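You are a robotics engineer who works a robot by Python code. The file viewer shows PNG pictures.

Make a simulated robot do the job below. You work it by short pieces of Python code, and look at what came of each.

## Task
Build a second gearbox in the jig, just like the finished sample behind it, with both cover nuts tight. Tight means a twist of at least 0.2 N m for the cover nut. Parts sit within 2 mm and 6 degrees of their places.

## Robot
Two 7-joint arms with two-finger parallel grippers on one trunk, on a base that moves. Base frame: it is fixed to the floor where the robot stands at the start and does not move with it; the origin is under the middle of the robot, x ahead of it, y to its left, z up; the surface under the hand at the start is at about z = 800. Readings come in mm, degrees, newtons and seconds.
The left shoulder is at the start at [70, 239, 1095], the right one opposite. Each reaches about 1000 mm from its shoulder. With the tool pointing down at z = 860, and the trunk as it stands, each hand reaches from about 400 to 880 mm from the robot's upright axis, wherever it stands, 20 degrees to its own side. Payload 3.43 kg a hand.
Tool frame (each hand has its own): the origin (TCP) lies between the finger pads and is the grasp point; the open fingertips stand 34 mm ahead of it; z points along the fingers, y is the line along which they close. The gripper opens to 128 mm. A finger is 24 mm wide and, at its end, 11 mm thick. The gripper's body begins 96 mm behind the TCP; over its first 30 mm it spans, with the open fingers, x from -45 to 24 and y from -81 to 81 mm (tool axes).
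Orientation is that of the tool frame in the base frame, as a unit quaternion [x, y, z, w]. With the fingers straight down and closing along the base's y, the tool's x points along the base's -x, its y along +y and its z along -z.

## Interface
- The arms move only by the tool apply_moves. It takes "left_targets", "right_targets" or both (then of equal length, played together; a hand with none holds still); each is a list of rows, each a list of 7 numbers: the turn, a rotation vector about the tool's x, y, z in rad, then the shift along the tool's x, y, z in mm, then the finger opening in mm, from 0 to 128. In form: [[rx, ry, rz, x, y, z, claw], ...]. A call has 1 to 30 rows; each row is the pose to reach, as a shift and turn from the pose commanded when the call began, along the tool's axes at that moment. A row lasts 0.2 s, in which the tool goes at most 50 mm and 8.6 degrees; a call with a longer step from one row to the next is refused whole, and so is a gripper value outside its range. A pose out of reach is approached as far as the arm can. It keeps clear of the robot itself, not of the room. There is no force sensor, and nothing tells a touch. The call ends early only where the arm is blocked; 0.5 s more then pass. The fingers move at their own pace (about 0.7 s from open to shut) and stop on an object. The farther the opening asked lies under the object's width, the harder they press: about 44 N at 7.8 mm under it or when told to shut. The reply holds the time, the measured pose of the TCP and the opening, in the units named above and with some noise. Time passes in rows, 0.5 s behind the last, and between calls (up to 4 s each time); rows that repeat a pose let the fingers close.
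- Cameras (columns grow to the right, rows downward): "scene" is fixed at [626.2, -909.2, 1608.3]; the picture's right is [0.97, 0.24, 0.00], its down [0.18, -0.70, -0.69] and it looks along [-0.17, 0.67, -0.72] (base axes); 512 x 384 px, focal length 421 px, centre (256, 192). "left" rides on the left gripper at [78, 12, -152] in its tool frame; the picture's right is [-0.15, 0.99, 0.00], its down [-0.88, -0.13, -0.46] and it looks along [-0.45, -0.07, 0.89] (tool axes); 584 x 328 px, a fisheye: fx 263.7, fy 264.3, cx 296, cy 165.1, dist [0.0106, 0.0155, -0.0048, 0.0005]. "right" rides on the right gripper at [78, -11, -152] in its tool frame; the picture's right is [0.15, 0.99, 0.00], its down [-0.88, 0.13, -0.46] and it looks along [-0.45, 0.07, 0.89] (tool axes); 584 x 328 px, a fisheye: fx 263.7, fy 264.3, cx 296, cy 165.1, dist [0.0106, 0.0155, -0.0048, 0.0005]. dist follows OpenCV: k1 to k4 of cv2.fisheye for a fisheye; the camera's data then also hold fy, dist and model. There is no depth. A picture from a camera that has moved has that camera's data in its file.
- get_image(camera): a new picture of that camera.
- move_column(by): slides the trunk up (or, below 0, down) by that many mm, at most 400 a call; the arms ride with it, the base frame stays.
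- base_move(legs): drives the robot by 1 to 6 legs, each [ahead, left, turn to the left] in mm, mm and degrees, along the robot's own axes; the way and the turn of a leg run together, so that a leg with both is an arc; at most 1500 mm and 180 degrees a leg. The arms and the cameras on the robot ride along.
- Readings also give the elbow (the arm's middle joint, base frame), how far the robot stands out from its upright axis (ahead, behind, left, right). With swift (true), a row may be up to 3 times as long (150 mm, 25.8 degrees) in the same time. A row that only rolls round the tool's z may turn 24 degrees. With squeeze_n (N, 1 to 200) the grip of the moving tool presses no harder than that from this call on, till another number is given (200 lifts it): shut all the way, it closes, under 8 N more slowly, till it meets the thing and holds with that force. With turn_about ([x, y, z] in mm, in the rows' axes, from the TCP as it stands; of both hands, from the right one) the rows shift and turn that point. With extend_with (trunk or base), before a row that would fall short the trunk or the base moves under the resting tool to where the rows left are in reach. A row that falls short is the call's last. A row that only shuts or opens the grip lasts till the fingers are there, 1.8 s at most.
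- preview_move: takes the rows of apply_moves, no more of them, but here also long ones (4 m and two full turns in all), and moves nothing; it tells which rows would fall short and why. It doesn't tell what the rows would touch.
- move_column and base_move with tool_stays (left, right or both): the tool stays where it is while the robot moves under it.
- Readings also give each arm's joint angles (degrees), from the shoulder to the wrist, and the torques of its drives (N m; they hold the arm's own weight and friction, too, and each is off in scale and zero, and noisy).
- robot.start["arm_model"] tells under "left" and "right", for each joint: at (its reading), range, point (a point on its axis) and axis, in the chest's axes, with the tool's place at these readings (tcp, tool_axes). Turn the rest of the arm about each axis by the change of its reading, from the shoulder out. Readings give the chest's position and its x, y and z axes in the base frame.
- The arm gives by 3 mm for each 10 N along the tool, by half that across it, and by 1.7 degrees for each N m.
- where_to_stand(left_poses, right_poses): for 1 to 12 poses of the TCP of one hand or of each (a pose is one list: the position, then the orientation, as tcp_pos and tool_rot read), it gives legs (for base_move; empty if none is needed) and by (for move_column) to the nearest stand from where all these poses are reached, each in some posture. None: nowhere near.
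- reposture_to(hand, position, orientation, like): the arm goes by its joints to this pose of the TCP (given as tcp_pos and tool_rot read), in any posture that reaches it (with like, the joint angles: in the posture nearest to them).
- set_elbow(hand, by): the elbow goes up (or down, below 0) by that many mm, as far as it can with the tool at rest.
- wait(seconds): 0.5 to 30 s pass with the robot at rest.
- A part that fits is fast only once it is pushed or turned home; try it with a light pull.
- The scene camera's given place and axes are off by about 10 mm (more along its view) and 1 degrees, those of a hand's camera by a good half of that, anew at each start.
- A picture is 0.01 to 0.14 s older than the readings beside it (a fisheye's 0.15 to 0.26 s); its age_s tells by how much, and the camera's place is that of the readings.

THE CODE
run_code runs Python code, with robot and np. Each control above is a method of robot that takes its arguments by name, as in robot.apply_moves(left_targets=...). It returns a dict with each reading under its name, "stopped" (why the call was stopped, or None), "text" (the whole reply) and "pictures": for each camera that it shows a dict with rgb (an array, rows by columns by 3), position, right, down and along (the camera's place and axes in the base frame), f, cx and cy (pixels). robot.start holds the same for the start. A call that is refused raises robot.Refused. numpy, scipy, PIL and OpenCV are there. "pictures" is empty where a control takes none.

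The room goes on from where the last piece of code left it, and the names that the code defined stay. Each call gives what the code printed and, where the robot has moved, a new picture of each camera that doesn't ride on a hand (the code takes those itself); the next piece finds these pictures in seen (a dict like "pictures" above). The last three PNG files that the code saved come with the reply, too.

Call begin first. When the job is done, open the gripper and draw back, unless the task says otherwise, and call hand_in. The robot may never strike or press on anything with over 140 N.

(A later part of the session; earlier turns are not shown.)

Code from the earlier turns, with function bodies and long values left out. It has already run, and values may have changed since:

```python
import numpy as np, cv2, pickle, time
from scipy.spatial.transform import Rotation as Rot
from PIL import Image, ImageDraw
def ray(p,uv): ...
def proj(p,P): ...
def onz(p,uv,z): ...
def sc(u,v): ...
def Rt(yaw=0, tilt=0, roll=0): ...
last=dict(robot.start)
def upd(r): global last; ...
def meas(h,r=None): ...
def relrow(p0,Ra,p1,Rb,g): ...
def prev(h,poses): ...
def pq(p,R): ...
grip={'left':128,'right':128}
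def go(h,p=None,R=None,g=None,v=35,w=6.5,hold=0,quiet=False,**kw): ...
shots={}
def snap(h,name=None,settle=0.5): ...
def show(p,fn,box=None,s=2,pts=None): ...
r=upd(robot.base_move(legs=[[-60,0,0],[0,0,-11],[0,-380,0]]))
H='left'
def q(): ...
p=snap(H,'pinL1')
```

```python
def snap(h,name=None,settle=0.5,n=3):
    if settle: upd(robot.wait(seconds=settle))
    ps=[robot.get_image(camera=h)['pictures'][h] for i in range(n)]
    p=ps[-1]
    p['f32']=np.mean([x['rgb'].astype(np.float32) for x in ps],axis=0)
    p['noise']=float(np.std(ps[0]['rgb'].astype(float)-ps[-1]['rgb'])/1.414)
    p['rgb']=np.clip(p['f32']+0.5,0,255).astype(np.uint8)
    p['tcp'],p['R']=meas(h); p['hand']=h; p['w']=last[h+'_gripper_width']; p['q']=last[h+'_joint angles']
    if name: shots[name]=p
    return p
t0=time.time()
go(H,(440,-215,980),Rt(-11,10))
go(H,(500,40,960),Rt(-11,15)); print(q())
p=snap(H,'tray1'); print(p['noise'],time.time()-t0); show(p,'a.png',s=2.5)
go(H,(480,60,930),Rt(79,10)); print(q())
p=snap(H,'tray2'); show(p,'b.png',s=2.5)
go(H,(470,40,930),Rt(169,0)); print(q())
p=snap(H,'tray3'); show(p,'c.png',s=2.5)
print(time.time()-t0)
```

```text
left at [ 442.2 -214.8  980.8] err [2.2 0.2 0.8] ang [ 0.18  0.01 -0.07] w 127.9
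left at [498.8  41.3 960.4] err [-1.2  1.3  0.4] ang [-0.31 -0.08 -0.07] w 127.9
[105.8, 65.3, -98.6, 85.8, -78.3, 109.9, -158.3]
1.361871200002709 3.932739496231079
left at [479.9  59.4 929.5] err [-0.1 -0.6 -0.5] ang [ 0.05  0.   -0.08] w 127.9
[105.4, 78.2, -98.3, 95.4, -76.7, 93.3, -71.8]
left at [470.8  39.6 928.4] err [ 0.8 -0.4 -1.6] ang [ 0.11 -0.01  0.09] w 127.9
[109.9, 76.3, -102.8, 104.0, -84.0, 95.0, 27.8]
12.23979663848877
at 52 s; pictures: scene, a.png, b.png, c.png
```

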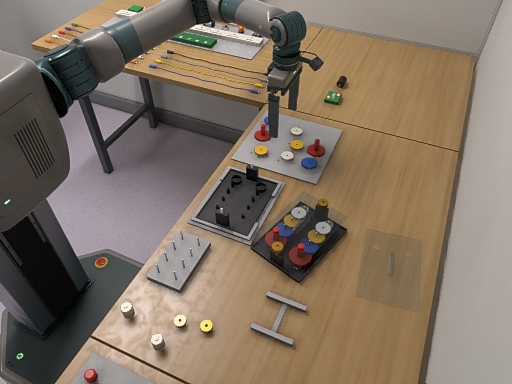

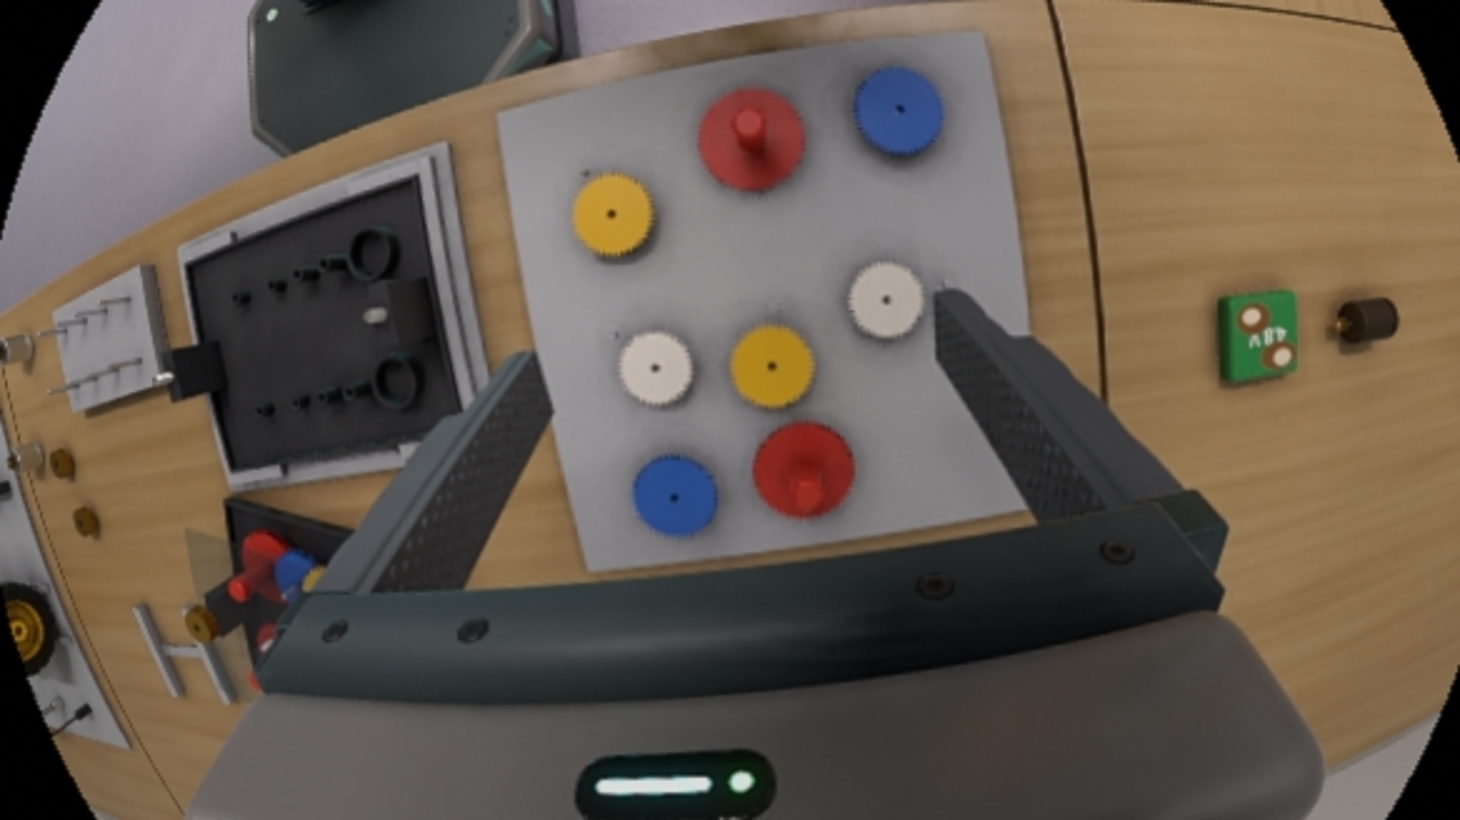

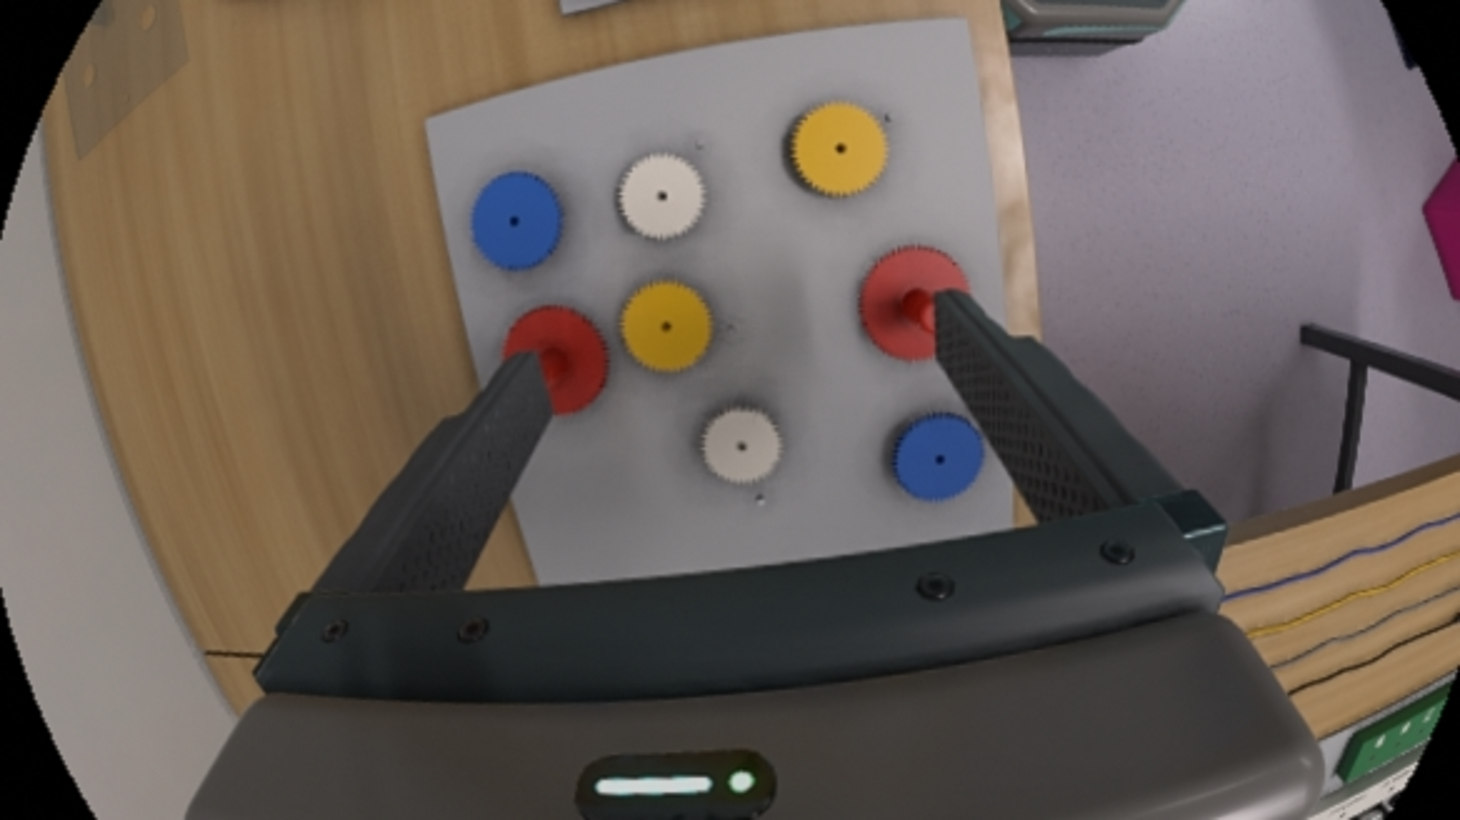

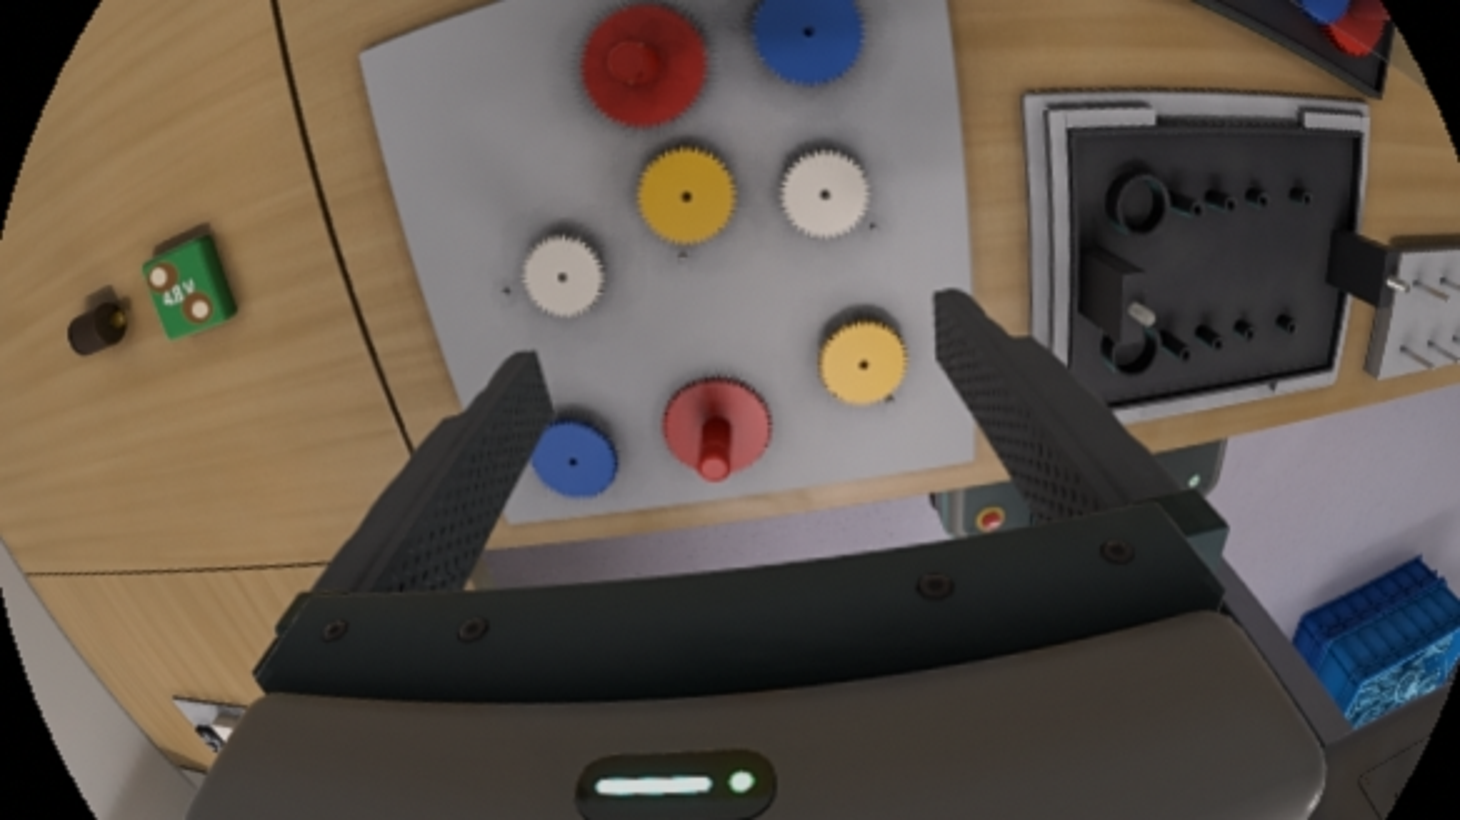

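```python
views=[((490,60,900),Rt(200,15)),((470,30,960),Rt(240,20)),((470,50,890),Rt(169,25)),((480,30,900),Rt(125,10,10)),((470,30,890),Rt(79,0)),((480,60,885),Rt(79,25)),((450,-20,890),Rt(79,-25)),((490,50,900),Rt(35,15,-12)),((480,40,890),Rt(-11,15)),((430,40,890),Rt(-5,-20))]
for i,(pp,RR) in enumerate(views):
    go(H,pp,RR); print(q())
    p=snap(H,'tray%d'%(i+4))
show(shots['tray10'],'a.png',box=(130,0,460,240),s=4)
show(shots['tray13'],'b.png',box=(130,0,460,240),s=4)
```

```text
left at [488.5  60.2 899.4] err [-1.5  0.2 -0.6] ang [ 0.02  0.19 -0.13] w 127.9
[106.0, 81.1, -102.6, 111.8, -99.6, 84.9, 61.8]
left at [471.9  30.3 960.5] err [1.9 0.3 0.5] ang [ 0.03 -0.08  0.2 ] w 127.9
[108.7, 73.1, -98.9, 115.9, -100.1, 103.5, 111.0]
left at [469.3  49.2 891. ] err [-0.7 -0.8  1. ] ang [0.08 0.16 0.08] w 127.9
[99.4, 90.5, -98.3, 120.1, -102.5, 69.6, 32.1]
left at [481.2  31.9 898.9] err [ 1.2  1.9 -1.1] ang [-0.3  -0.09  0.03] w 127.9
[98.8, 82.5, -95.0, 113.6, -95.1, 80.8, -11.3]
left at [468.4  27.7 890. ] err [-1.6 -2.3  0. ] ang [ 0.07 -0.09 -0.03] w 127.9
[97.5, 76.5, -95.3, 106.2, -87.9, 91.4, -60.1]
left at [480.7  60.  883.6] err [ 0.7  0.  -1.4] ang [ 0.22 -0.02 -0.22] w 127.9
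[91.7, 79.9, -92.5, 87.4, -65.1, 86.0, -83.6]
left at [449.5 -18.6 889.6] err [-0.5  1.4 -0.4] ang [-0.21  0.14 -0.03] w 127.9
[102.1, 65.0, -103.8, 119.5, -101.7, 105.0, -37.3]
left at [490.1  50.4 899.9] err [ 0.1  0.4 -0.1] ang [-0.15 -0.16  0.1 ] w 127.9
[98.9, 66.0, -98.8, 83.9, -78.0, 106.7, -116.4]
left at [481.   38.  890.2] err [ 1.  -2.   0.2] ang [ 0.06 -0.11  0.11] w 127.9
[97.5, 68.2, -97.2, 91.5, -81.3, 103.4, -156.0]
left at [427.6  40.7 890.4] err [-2.4  0.7  0.4] ang [-0.04  0.06 -0.01] w 127.9
[95.8, 91.4, -93.2, 125.5, -101.6, 77.0, -138.5]
at 81 s; pictures: scene, a.png, b.png
```

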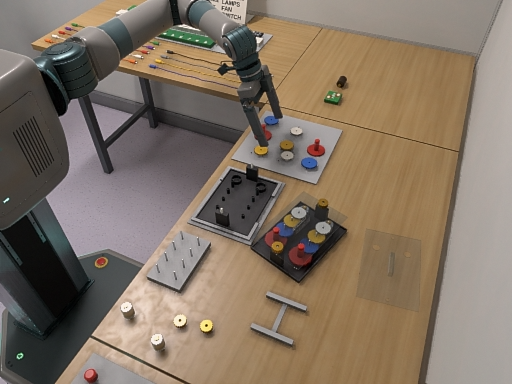

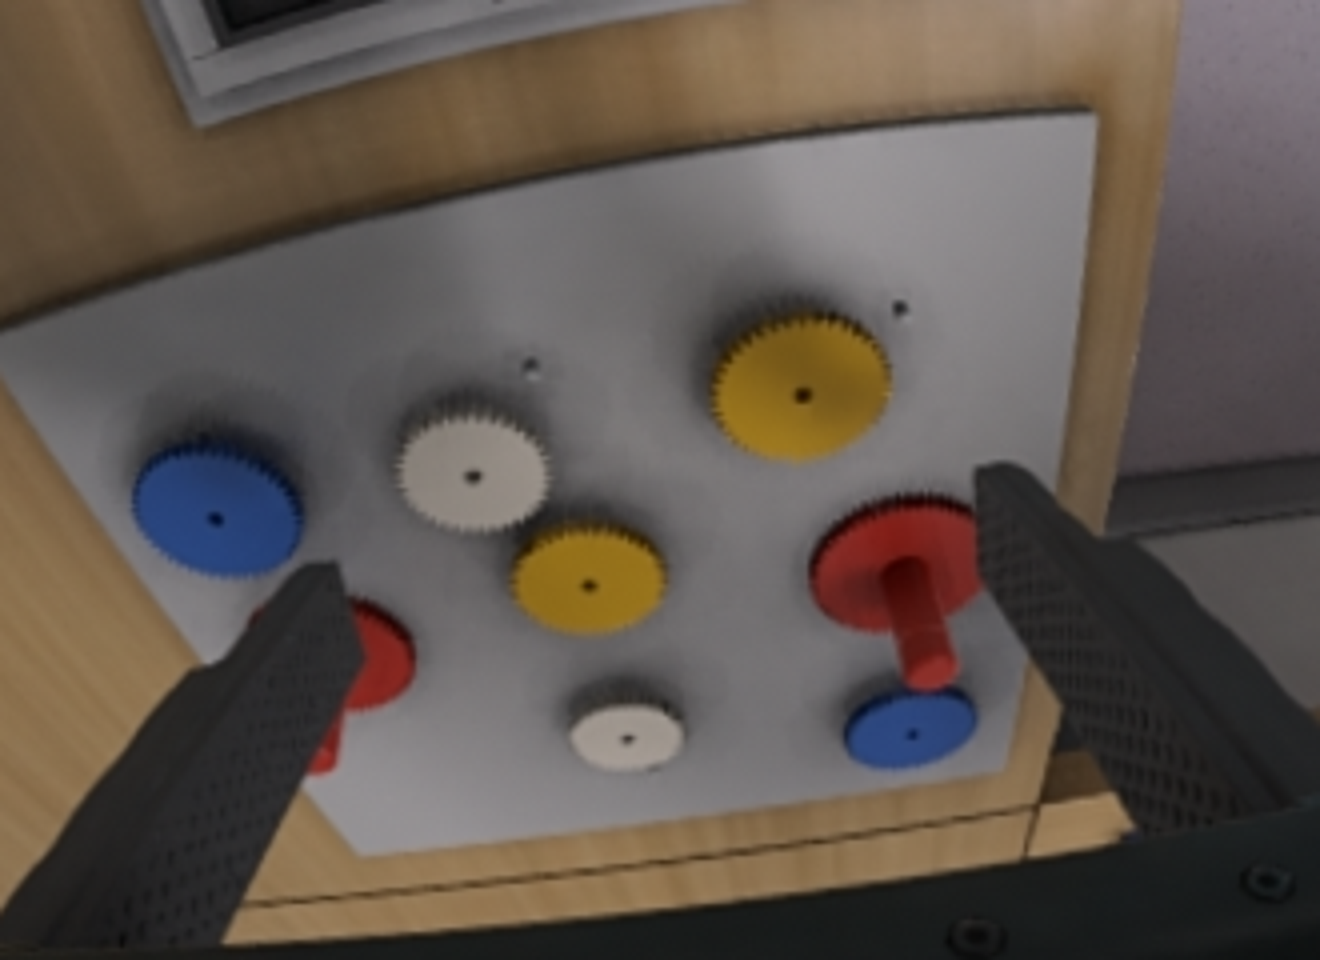

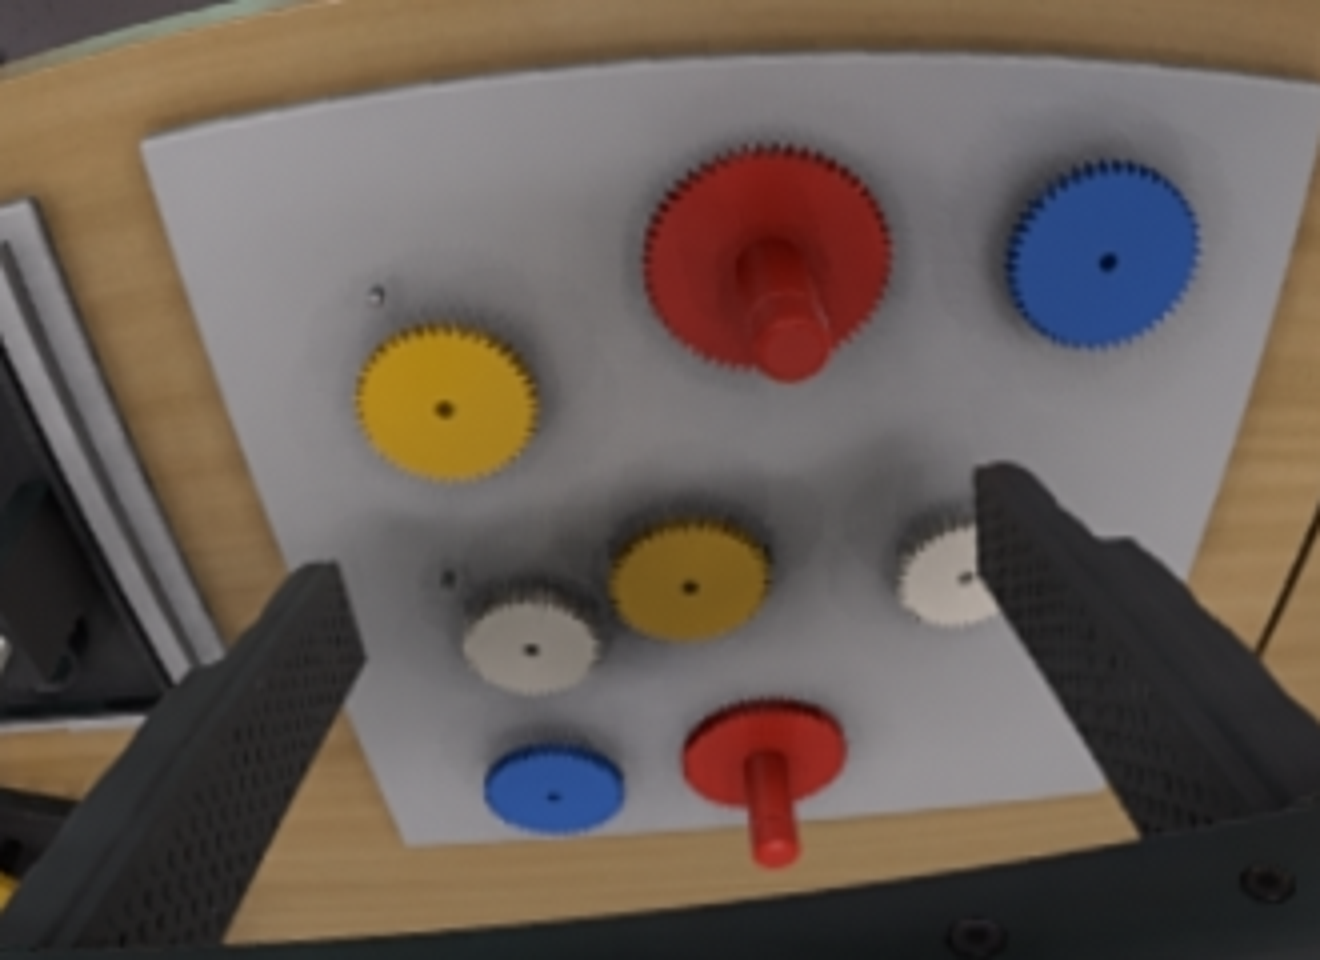

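```python
from scipy import ndimage as ndi
from scipy.optimize import least_squares
def gray(p): return p['f32'].mean(2)
def darkblob(p,uv,search=7,rad=3.2,chan=None,sign=1):
    I=p['f32'].max(2) if chan is None else chan
    I=I*sign
    D=ndi.gaussian_filter(I,1.0)-ndi.gaussian_filter(I,2.5)
    u,v=int(round(uv[0])),int(round(uv[1]))
    if u<search+6 or v<search+6 or u>583-search-6 or v>327-search-6: return None
    sub=D[v-search:v+search+1,u-search:u+search+1]
    j,i=np.unravel_index(sub.argmin(),sub.shape); c=np.array([u-search+i,v-search+j],float)
    yy,xx=np.mgrid[int(c[1])-6:int(c[1])+7,int(c[0])-6:int(c[0])+7]
    P=I[yy,xx]
    for it in range(4):
        r=np.hypot(xx-c[0],yy-c[1]); ring=(r>rad+0.5)&(r<rad+2.2)
        bg=np.median(P[ring]); wgt=np.clip(bg-P,0,None)*np.clip(rad+0.5-r,0,1)
        if wgt.sum()<=0: return None
        c=np.array([(wgt*xx).sum(),(wgt*yy).sum()])/wgt.sum()
    return c,float(wgt.max()/abs(bg)),float(np.std(P[ring])/abs(bg))
seeds={'Y1':(611,214),'B1':(900,109),'W1':(886,300),'W2':(655,368),'Y2':(772,366),'B2':(674,497)}
P0={k:onz(shots['tray1'],np.array(v)/2.5-0.5,815) for k,v in seeds.items()}
obs=[]
for i in range(1,14):
    n='tray%d'%i;p=shots[n]; s=''
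    for k,P in P0.items():
        uv=proj(p,P); b=darkblob(p,uv,search=10)
        if b and b[1]>0.3 and b[2]<0.06:
            obs.append((n,k,b[0])); s+=' %s%s'%(k,b[0]-uv)
    print(n,s)
# nominal mount from picture data
Ts=[];
for n in ['tray%d'%i for i in range(1,14)]:
    p=shots[n]; Ts.append(np.r_[p['R'].T@(p['position']-p['tcp']),(p['R'].T@np.c_[p['right'],p['down'],p['along']]).ravel()])
Ts=np.array(Ts); print(Ts.mean(0),Ts.std(0)*1000)
```

```text
tray1  Y1[0.28 0.05] B1[ 0.12 -0.14] W1[0.28 0.07] W2[0.21 0.09] Y2[0.13 0.14] B2[0.22 0.44]
tray2  Y1[-5.32 -1.09] B1[-4.98 -2.18] W1[-4.74 -1.97] W2[-4.59 -1.05] Y2[-4.85 -1.92] B2[-4.18 -0.8 ]
tray3  Y1[-3.54 -5.27] B1[-2.37 -5.61] W1[-3.17 -5.27] W2[-4.03 -5.75] Y2[-3.34 -5.79]
tray4  W1[-1.83 -7.46] W2[-2.05 -7.53] Y2[-1.93 -7.99] B2[-1.73 -7.9 ]
tray5  Y1[ 0.61 -6.25] B1[ 1.42 -5.63] W1[ 0.82 -6.25] W2[ 0.83 -6.5 ] Y2[ 1.06 -6.25]
tray6  Y1[-3.34 -7.87] W2[-3.82 -7.55] Y2[-2.65 -7.71] B2[-3.66 -7.13]
tray7  W1[-5.04 -4.46] W2[-6.3  -4.16] Y2[-5.75 -4.7 ] B2[-6.4  -3.48]
tray8  Y1[-4.33 -0.56] B1[-3.81 -2.12] W1[-3.1 -2.1] W2[-3.12 -0.72] Y2[-3.35 -1.86] B2[-2.13 -0.73]
tray9  Y1[-3.85 -1.68] W1[-3.82 -2.46] W2[-3.46 -1.63] B2[-2.95 -1.61]
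tray10  B1[-3.78 -1.19] W1[-3.9  -0.99] W2[-5.26 -0.08] B2[-4.3 -0.1]
tray11  Y1[-0.9   1.36] W1[-1.13  0.65] W2[-0.53  0.87]
tray12  Y1[1.34 0.74] B1[0.24 1.43] W2[0.94 0.35]
tray13  Y1[1.22 0.99] B1[-2.62  1.76] W2[ 0.73 -0.45] B2[ 0.51 -0.97]
[  77.4    11.72 -151.7    -0.15   -0.88   -0.45    0.99   -0.13   -0.07    0.     -0.46    0.89] [ 661.   1378.15 1024.26    1.57    0.56    1.26    0.24    1.58    1.24    1.27    1.22    0.61]
at 81 s; pictures: none, as the robot has not moved
```

```python
print(Ts[:,:3])
def camR(p): return np.c_[p['right'],p['down'],p['along']]
def orth(M):
    U,s,Vt=np.linalg.svd(M); return U@Vt
Rc_nom=orth(Ts.mean(0)[3:].reshape(3,3)); tc_nom=Ts.mean(0)[:3]
def mkcam(p,pos,R):
    c=dict(p); c['position']=pos; c['right'],c['down'],c['along']=R[:,0],R[:,1],R[:,2]; return c
def toolpose(p,src):
    if src=='tcp': return p['tcp'],p['R']
    Rw=orth(camR(p))@Rc_nom.T
    return p['position']-Rw@tc_nom,Rw
keys=list(P0)
for src in ('tcp','cam'):
    def res(x):
        Rc=Rc_nom@Rot.from_rotvec(x[:3]).as_matrix(); tc=tc_nom+x[3:6]; P=x[6:].reshape(-1,3)
        out=[]
        for n,k,uv in obs:
            t,R=toolpose(shots[n],src)
            out.append(proj(mkcam(shots[n],t+R@tc,R@Rc),P[keys.index(k)])-uv)
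        return np.ravel(out)
    s=least_squares(res,np.r_[np.zeros(6),np.ravel([P0[k] for k in keys])],loss='soft_l1',f_scale=0.5,x_scale='jac')
    print(src,np.degrees(s.x[:3]),s.x[3:6],np.sqrt(np.mean(s.fun**2))); print(s.x[6:].reshape(-1,3))
    rr=s.fun.reshape(-1,2)
    for i in range(1,14):
        m=[o[0]=='tray%d'%i for o in obs]; print(i,rr[m].mean(0),rr[m].std(0))
```

```text
[[  77.52    9.49 -152.44]
 [  77.61   10.41 -150.9 ]
 [  77.1    12.03 -150.54]
 [  77.14   12.87 -151.82]
 [  77.04   11.06 -151.19]
 [  76.84   13.07 -150.79]
 [  77.88   13.98 -151.61]
 [  78.06   12.99 -150.38]
 [  77.12   13.22 -152.75]
 [  79.19    9.76 -153.89]
 [  77.27   10.62 -152.85]
 [  76.49   11.72 -152.14]
 [  76.93   11.13 -150.8 ]]
tcp [-0.53 -0.68 -0.33] [  1.31   5.05 -10.3 ] 0.48782220645187185
[[417.    -2.45 818.1 ]
 [413.28 147.48 817.45]
 [500.27 110.27 819.59]
 [495.93  -7.5  818.71]
 [513.77  46.99 819.84]
 [562.14 -22.13 819.22]]
1 [-0.01 -0.18] [0.14 0.19]
2 [-0.06  0.5 ] [0.18 0.17]
3 [ 0.75 -0.28] [0.12 0.4 ]
4 [ 0.02 -0.79] [0.11 0.12]
5 [-0.38  0.15] [0.15 0.13]
6 [-0.24  0.11] [0.17 0.1 ]
7 [ 1.23 -0.51] [0.17 0.14]
8 [0.13 0.05] [0.21 0.16]
9 [0.01 0.59] [0.26 0.26]
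10 [-0.39  0.29] [0.3  0.23]
11 [-0.76 -0.33] [0.19 0.13]
12 [ 0.55 -0.68] [0.08 0.15]
13 [-0.36  0.3 ] [0.24 0.09]
cam [-0.55  0.28  0.31] [ 1.91 -0.05 -8.11] 0.511248321404409
[[416.88  -2.7  816.92]
 [414.39 146.43 816.73]
 [500.84 109.37 817.64]
 [495.64  -8.29 817.14]
 [513.85  46.19 816.4 ]
 [561.54 -23.32 817.22]]
1 [ 0.08 -0.28] [0.14 0.32]
2 [0.36 0.44] [0.24 0.23]
3 [0.28 0.21] [0.35 0.16]
4 [ 0.31 -0.26] [0.18 0.2 ]
5 [-0.15  0.32] [0.19 0.11]
6 [-0.23  0.03] [0.23 0.09]
7 [ 0.42 -0.43] [0.27 0.17]
8 [-1.05  0.18] [0.24 0.27]
9 [-1.05  0.21] [0.11 0.03]
10 [ 0.69 -0.38] [0.81 0.35]
11 [-0.29 -0.38] [0.03 0.19]
12 [-0.07 -0.6 ] [0.28 0.14]
13 [0.34 0.14] [0.3  0.11]
at 81 s; pictures: none, as the robot has not moved
```

```python
def fitmount(src):
    def res(x):
        Rc=Rc_nom@Rot.from_rotvec(x[:3]).as_matrix(); tc=tc_nom+x[3:6]; P=x[6:].reshape(-1,3)
        out=[]
        for n,k,uv in obs:
            t,R=toolpose(shots[n],src)
            out.append(proj(mkcam(shots[n],t+R@tc,R@Rc),P[keys.index(k)])-uv)
        return np.ravel(out)
    s=least_squares(res,np.r_[np.zeros(6),np.ravel([P0[k] for k in keys])],loss='soft_l1',f_scale=0.5,x_scale='jac')
    x=s.x
    return Rc_nom@Rot.from_rotvec(x[:3]).as_matrix(),tc_nom+x[3:6],dict(zip(keys,x[6:].reshape(-1,3)))
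M={s:fitmount(s) for s in ('tcp','cam')}
def cal(p,src='tcp'):
    t,R=toolpose(p,src); Rc,tc,_=M[src]
    return mkcam(p,t+R@tc,R@Rc)
def viserr(p):
    out={}
    for src in M:
        c=cal(p,src); e=[]
        for k,P in M[src][2].items():
            b=darkblob(p,proj(c,P),search=4)
            if b and b[1]>0.3 and b[2]<0.06: e.append(onz(c,b[0],P[2])-P)
        out[src]=np.mean(e,0)[:2]
    return out
go(H,(470,30,900),Rt(79,10))
p=snap(H); print(p['tcp'],viserr(p))
log=[]
for d in [(1,0,0),(1,0,0),(1,0,0),(-1,0,0),(-1,0,0),(-1,0,0),(0,1,0),(0,1,0),(0,1,0),(0,-1,0),(0,-1,0),(0,-1,0),(0,0,-5),(0,0,-5),(0,0,5),(0,0,5)]:
    a,Ra=meas(H); ca=p['position']
    r=upd(robot.apply_moves(left_targets=[[0,0,0]+list(Ra.T@np.array(d))+[128]]))
    b=meas(H)[0]
    p=snap(H); print(d,b-a,p['tcp']-a,p['position']-ca,viserr(p))
```

```text
left at [471.8  31.2 898.1] err [ 1.8  1.2 -1.9] ang [ 0.22 -0.02 -0.16] w 127.9
[471.6  30.9 898.3] {'tcp': array([0.5 , 0.26]), 'cam': array([0.25, 0.98])}
(1, 0, 0) [-0.7  0.7  0.7] [-0.6  0.7  0.6] [ 1.6  0.8 -1.2] {'tcp': array([-0.9 ,  1.05]), 'cam': array([0.92, 1.42])}
(1, 0, 0) [ 2.3 -0.6 -0.4] [ 2.8 -0.6 -0.3] [-0.2 -2.  -0.1] {'tcp': array([0.33, 0.47]), 'cam': array([-0.76, -0.61])}
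(1, 0, 0) [ 0.3 -0.1 -0.1] [ 0.5 -0.1 -0.2] [2.5 0.2 0.5] {'tcp': array([-0.1,  0.4]), 'cam': array([1.32, 0.05])}
(-1, 0, 0) [0. 0. 0.] [-0.1 -0.1  0. ] [0. 0. 0.] {'tcp': array([-0.17,  0.35]), 'cam': array([1.35, 0.1 ])}
(-1, 0, 0) [-1.5  1.3  0.9] [-1.7  1.3  0.8] [-3.9  0.9  0. ] {'tcp': array([0.69, 1.63]), 'cam': array([-0.73,  0.48])}
(-1, 0, 0) [0. 0. 0.] [0. 0. 0.] [ 0.   0.1 -0.1] {'tcp': array([0.68, 1.56]), 'cam': array([-0.74,  0.5 ])}
(0, 1, 0) [-1.  -0.1  0.8] [-1.1  0.   1. ] [ 0.2 -0.7  1.3] {'tcp': array([-0.14,  0.92]), 'cam': array([-0.31, -0.74])}
(0, 1, 0) [0. 0. 0.] [-0.3  0.7  0.8] [1.3 1.7 0.7] {'tcp': array([-0.08,  0.86]), 'cam': array([1.74, 0.38])}
(0, 1, 0) [-0.1  0.4  0. ] [ 0.2  0.6 -0.7] [-0.9  1.3 -0.5] {'tcp': array([-0.26, -0.03]), 'cam': array([0.39, 0.27])}
(0, -1, 0) [ 0.4 -1.  -0.6] [ 0.9 -0.8 -0.2] [-0.3 -0.4 -0.6] {'tcp': array([-0.14,  0.  ]), 'cam': array([-1.08,  0.5 ])}
(0, -1, 0) [0. 0. 0.] [-0.1 -0.3  0.1] [-0.1 -0.4  0.1] {'tcp': array([-0.2 , -0.03]), 'cam': array([-1.09,  0.38])}
(0, -1, 0) [-0.2 -0.8 -1. ] [-0.2 -1.  -1. ] [ 0.3 -1.8  1.1] {'tcp': array([-0.81,  0.23]), 'cam': array([-1.14,  0.48])}
(0, 0, -5) [ 0.3 -0.5 -3.8] [ 0.3 -0.4 -4. ] [ 0.7 -0.4 -5.4] {'tcp': array([ 0.03, -0.15]), 'cam': array([ 0.29, -0.18])}
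(0, 0, -5) [ 1.   2.3 -4.6] [ 0.8  2.5 -4.6] [-0.1 -0.1 -4.5] {'tcp': array([0.4 , 1.77]), 'cam': array([-0.22, -0.58])}
(0, 0, 5) [-0.7 -1.8  3.6] [-0.5 -1.9  3.8] [0.6 1.5 4.8] {'tcp': array([0.03, 0.17]), 'cam': array([1.  , 0.93])}
(0, 0, 5) [-0.8 -0.3  5.7] [-0.7 -0.3  6. ] [ 0.2 -0.6  4.9] {'tcp': array([-0.4 ,  0.29]), 'cam': array([1.04, 0.68])}
at 102 s; pictures: scene
```

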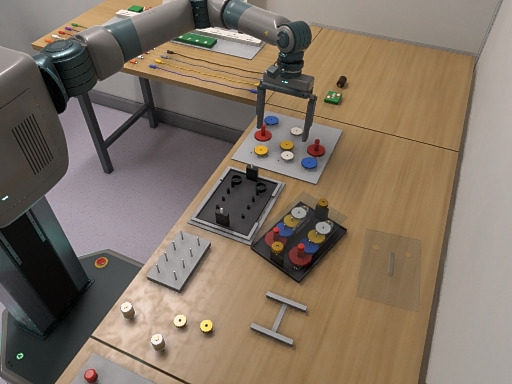

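```python
cmd={}
def resync(h):
    p,R=meas(h); cmd[h]=[p.copy(),R.copy()]
resync('left'); resync('right')
errlog=[]
def rows_abs(h,poses,**kw):
    """poses: list of (p,R,g) absolute in my commanded frame"""
    p0,Ra=cmd[h]
    rows=[[float(x) for x in relrow(p0,Ra,p,R,g)] for p,R,g in poses]
    r=upd(robot.apply_moves(**{h+'_targets':rows},**kw))
    grip[h]=poses[-1][2]
    if r['stopped']:
        print('STOPPED',r['stopped']); print(r['text']); resync(h); raise RuntimeError('stopped')
    cmd[h]=[np.array(poses[-1][0],float),poses[-1][1].copy()]
    extra=[k for k in r if k not in robot.start and 'allow a turn' not in k]
    if extra: print('EXTRA',{k:r[k] for k in extra})
    return r
def go(h,p=None,R=None,g=None,v=35,w=6.5,hold=0,quiet=False,tol=6,**kw):
    p0,Ra=cmd[h]; p0=p0.copy(); Ra=Ra.copy()
    p1=p0 if p is None else np.array(p,float); Rb=Ra if R is None else R
    g=grip[h] if g is None else g
    rv=Rot.from_matrix(Ra.T@Rb).as_rotvec(); d=p1-p0
    n=int(np.ceil(max(np.linalg.norm(d)/v,np.degrees(np.linalg.norm(rv))/w,1e-6)))
    wts=np.array([0.4,0.8]+[1.]*(n-2)+[0.7,0.3]) if n>=3 else np.ones(n)
    s=np.r_[np.cumsum(wts)/wts.sum(),np.ones(hold)]
    poses=[(p0+d*t,Ra@Rot.from_rotvec(rv*t).as_matrix(),g) for t in s]
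    for i in range(0,len(poses),30): r=rows_abs(h,poses[i:i+30],**kw)
    pm,Rm=meas(h)
    e=pm-p1; ea=np.degrees(Rot.from_matrix(Rm@Rb.T).as_rotvec())
    errlog.append(np.r_[p1,e,ea])
    if not quiet: print(h,'at',pm,'err',e,'ang',ea,'w',r[h+'_gripper_width'])
    if np.linalg.norm(e)>tol: print(r['text']); raise RuntimeError('short')
    return r
_snap0=snap
def snap(h,name=None,settle=0.5,n=4):
    p=_snap0(h,name,settle,n); p['cmd']=(cmd[h][0].copy(),cmd[h][1].copy()); return p
def enh(p,gain=None,gamma=0.6,lo=0,hi=160):
    c=dict(p); c['rgb']=(np.clip((p['f32']-lo)/(hi-lo),0,1)**gamma*255).astype(np.uint8); return c
go(H,(440,-100,960),Rt(79,10))
views=[((405,-190,905),Rt(79,15)),((405,-235,900),Rt(79,-5)),((395,-205,905),Rt(169,15)),((420,-205,900),Rt(169,-8)),((400,-225,910),Rt(250,15)),((400,-200,910),Rt(125,10)),((400,-205,910),Rt(35,10)),((415,-210,900),Rt(-11,15)),((385,-205,900),Rt(-11,-8))]
go(H,(405,-190,950),Rt(79,15))
for i,(pp,RR) in enumerate(views):
    go(H,pp,RR); 
    p=snap(H,'jig%d'%(i+2))
print(np.mean(errlog,0),np.std(errlog,0))
show(enh(shots['jig2']),'a.png',box=(150,0,450,240),s=4)
show(enh(shots['jig5']),'b.png',box=(130,0,460,240),s=4)
show(enh(shots['jig10']),'c.png',box=(130,0,460,240),s=4)
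```

```text
left at [439.6 -99.  959. ] err [-0.4  1.  -1. ] ang [-0.08  0.19 -0.01] w 127.9
left at [ 405.5 -189.4  949.6] err [ 0.5  0.6 -0.4] ang [-0.03  0.02 -0.06] w 127.9
left at [ 404.8 -190.4  905.4] err [-0.2 -0.4  0.4] ang [-0.03  0.02 -0.06] w 127.9
left at [ 403.6 -235.4  899.6] err [-1.4 -0.4 -0.4] ang [ 0.1  -0.26  0.03] w 127.9
left at [ 395.7 -205.4  903.5] err [ 0.7 -0.4 -1.5] ang [0.08 0.21 0.01] w 127.9
left at [ 419.  -205.7  899.1] err [-1.  -0.7 -0.9] ang [ 0.04  0.06 -0.05] w 127.9
left at [ 400.1 -225.6  910.1] err [ 0.1 -0.6  0.1] ang [-0.07 -0.05 -0.13] w 127.9
left at [ 400.3 -199.6  909.3] err [ 0.3  0.4 -0.7] ang [ 0.09 -0.13  0.03] w 127.9
left at [ 400.2 -205.2  909. ] err [ 0.2 -0.2 -1. ] ang [-0.11  0.43  0.04] w 127.9
left at [ 415.  -210.1  899.4] err [ 0.  -0.1 -0.6] ang [ 0.18  0.1  -0.02] w 127.9
left at [ 383.6 -204.8  900.7] err [-1.4  0.2  0.7] ang [-0.01  0.28  0.07] w 127.9
[ 406.36 -197.27  913.64   -0.24   -0.05   -0.48    0.01    0.08   -0.01] [13.83 33.26 20.01  0.7   0.51  0.63  0.09  0.19  0.05]
at 135 s; pictures: scene, a.png, b.png, c.png
```

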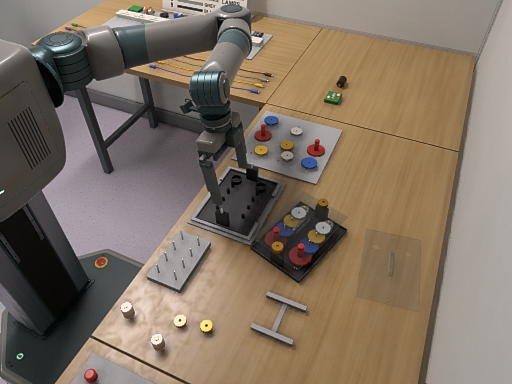

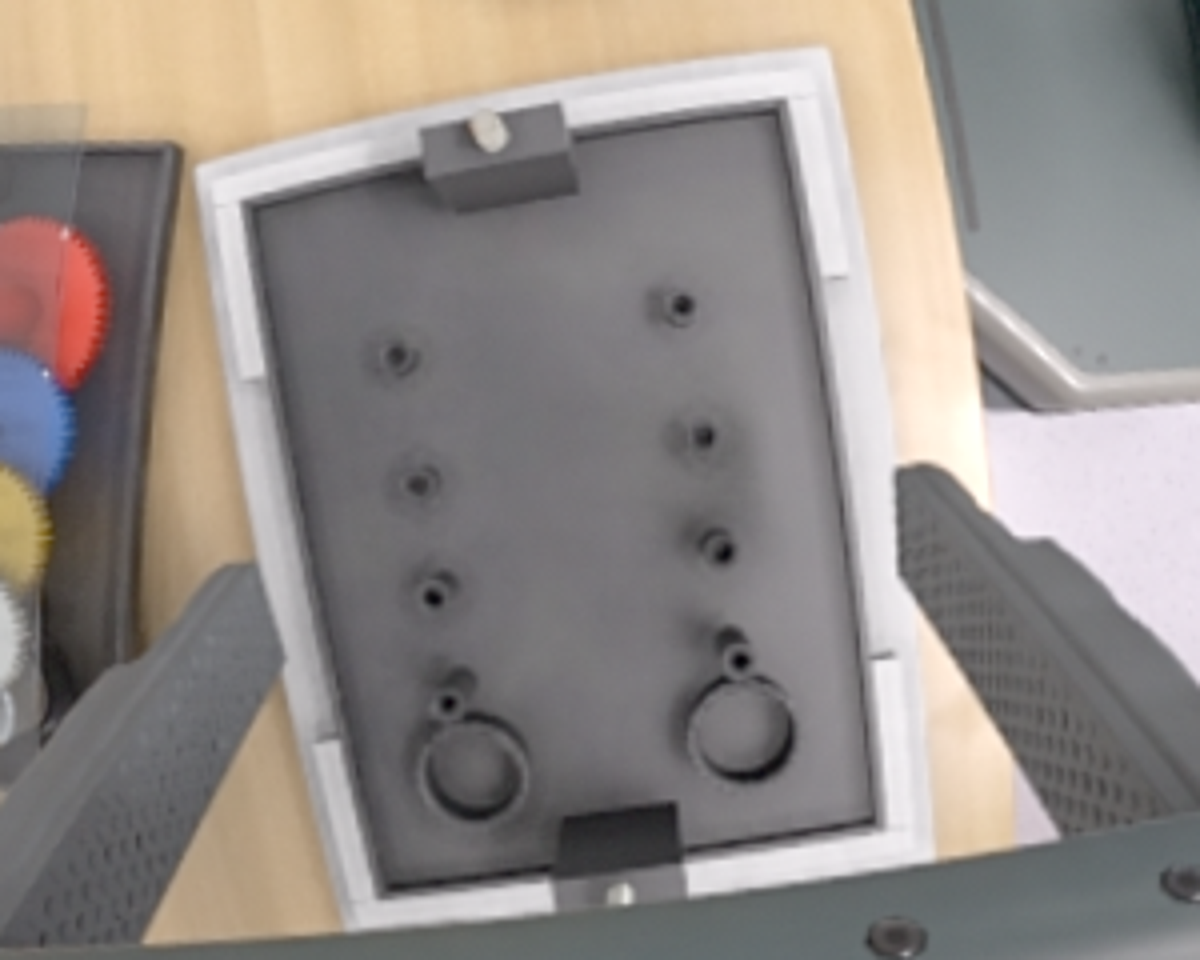

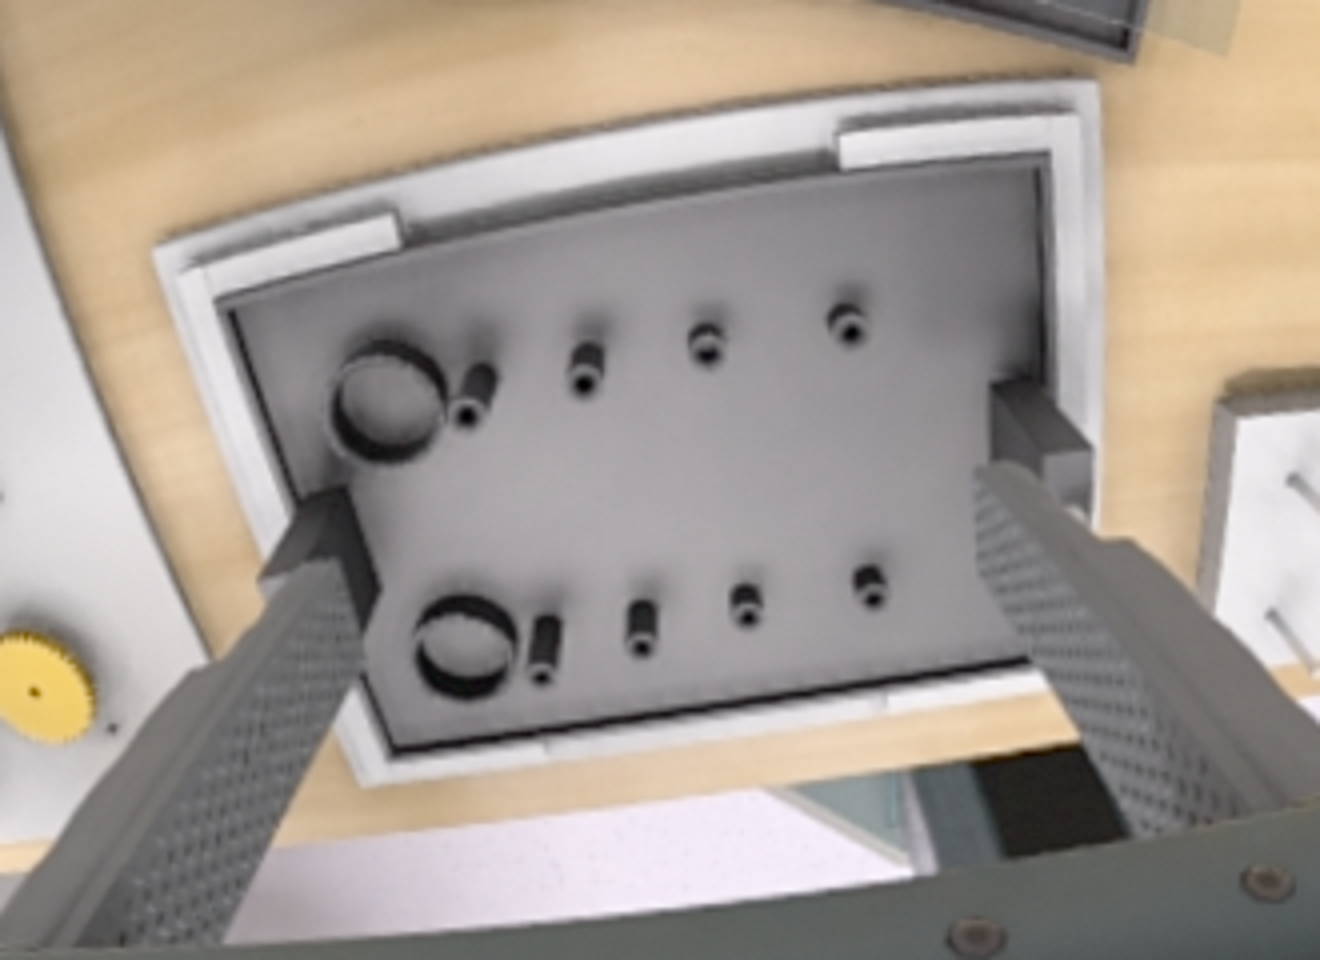

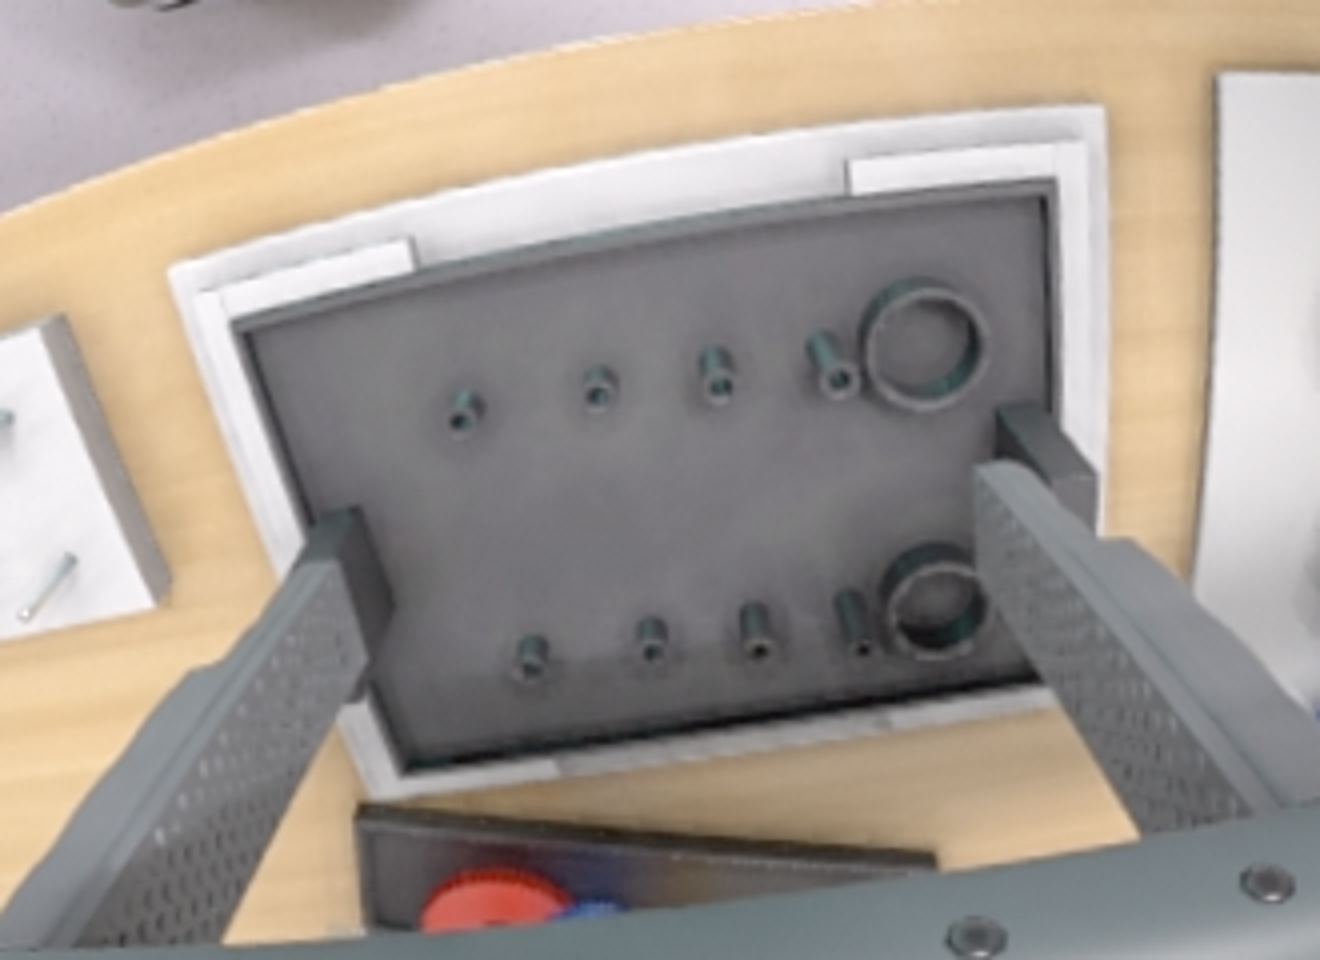

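```python
def px(u,v,box=(0,0),s=4): return np.array([box[0]+u/s-0.5,box[1]+v/s-0.5])
def toolpose(p,src=None):
    Rw=orth(camR(p))@Rc_nom.T; t2=p['position']-Rw@tc_nom
    if src=='tcp': return p['tcp'],p['R']
    if src=='cam': return t2,Rw
    return (p['tcp']+t2)/2, orth(p['R']+Rw)
Rc=Rc_nom@Rot.from_rotvec(np.radians([-0.54,-0.2,0])).as_matrix(); tc=tc_nom+np.array([1.6,2.5,-9.2])
def cal(p):
    t,R=toolpose(p); c=mkcam(p,t+R@tc,R@Rc); c['t']=t; c['Rt']=R; return c
def tri(cs,uvs):
    A=np.zeros((3,3));b=np.zeros(3)
    for c,uv in zip(cs,uvs):
        d=ray(c,uv)[0]; Mx=np.eye(3)-np.outer(d,d); A+=Mx; b+=Mx@c['position']
    P=np.linalg.solve(A,b)
    return P,np.array([np.linalg.norm(proj(c,P)-uv) for c,uv in zip(cs,uvs)])
s2=dict(FR=(397,355),FB=(419,482),FY=(433,595),FW=(449,703),NR=(682,305),NB=(704,436),NY=(720,548),NW=(739,659))
s5=dict(FR=(851,331),FB=(707,352),FY=(584,382),FW=(466,414),NR=(874,598),NB=(748,617),NY=(641,646),NW=(541,673))
HO={}
for k in s2:
    HO[k],e=tri([cal(shots['jig2']),cal(shots['jig5'])],[px(*s2[k],box=(150,0)),px(*s5[k],box=(130,0))]); print(k,HO[k],e)
names=['jigL1']+['jig%d'%i for i in range(2,11)]
shots['jigL1']['f32']=shots['jigL1']['rgb'].astype(np.float32)
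def patch(p,uv,r=10,s=6,lo=None,hi=None,marks=()):
    Mx=np.array([[1/s,0,uv[0]-r+0.5/s],[0,1/s,uv[1]-r+0.5/s]],np.float64)
    a=cv2.warpAffine(p['f32'],Mx,(2*r*s,2*r*s),flags=cv2.INTER_CUBIC|cv2.WARP_INVERSE_MAP)
    lo=a.min() if lo is None else lo; hi=np.percentile(a,99) if hi is None else hi
    a=(np.clip((a-lo)/(hi-lo+1e-6),0,1)*255).astype(np.uint8)
    for i,m in enumerate(marks):
        if m is None: continue
        x=(m[0]-uv[0]+r)*s-0.5;y=(m[1]-uv[1]+r)*s-0.5
        cv2.circle(a,(int(round(x*16)),int(round(y*16))),20,[(0,255,0),(255,0,0),(0,128,255)][min(i,2)],-1,cv2.LINE_AA,4)
    return a
rowsim=[]
for n in names:
    c=cal(shots[n]); rowsim.append(np.hstack([patch(c,proj(c,HO[k]),marks=[proj(c,HO[k])]) for k in HO]))
Image.fromarray(np.vstack(rowsim)).save('a.png')
```

```text
FR [ 432.05 -257.75  820.39] [0.19 0.21]
FB [ 437.65 -225.6   820.57] [0.51 0.56]
FY [ 442.65 -198.3   827.61] [0.53 0.59]
FW [ 447.07 -172.54  833.77] [0.57 0.64]
NR [ 362.04 -245.42  822.33] [0.17 0.16]
NB [ 367.39 -213.21  822.11] [0.4  0.38]
NY [ 372.71 -186.36  828.87] [0.86 0.81]
NW [ 376.69 -160.46  833.44] [0.44 0.41]
at 135 s; pictures: a.png
```

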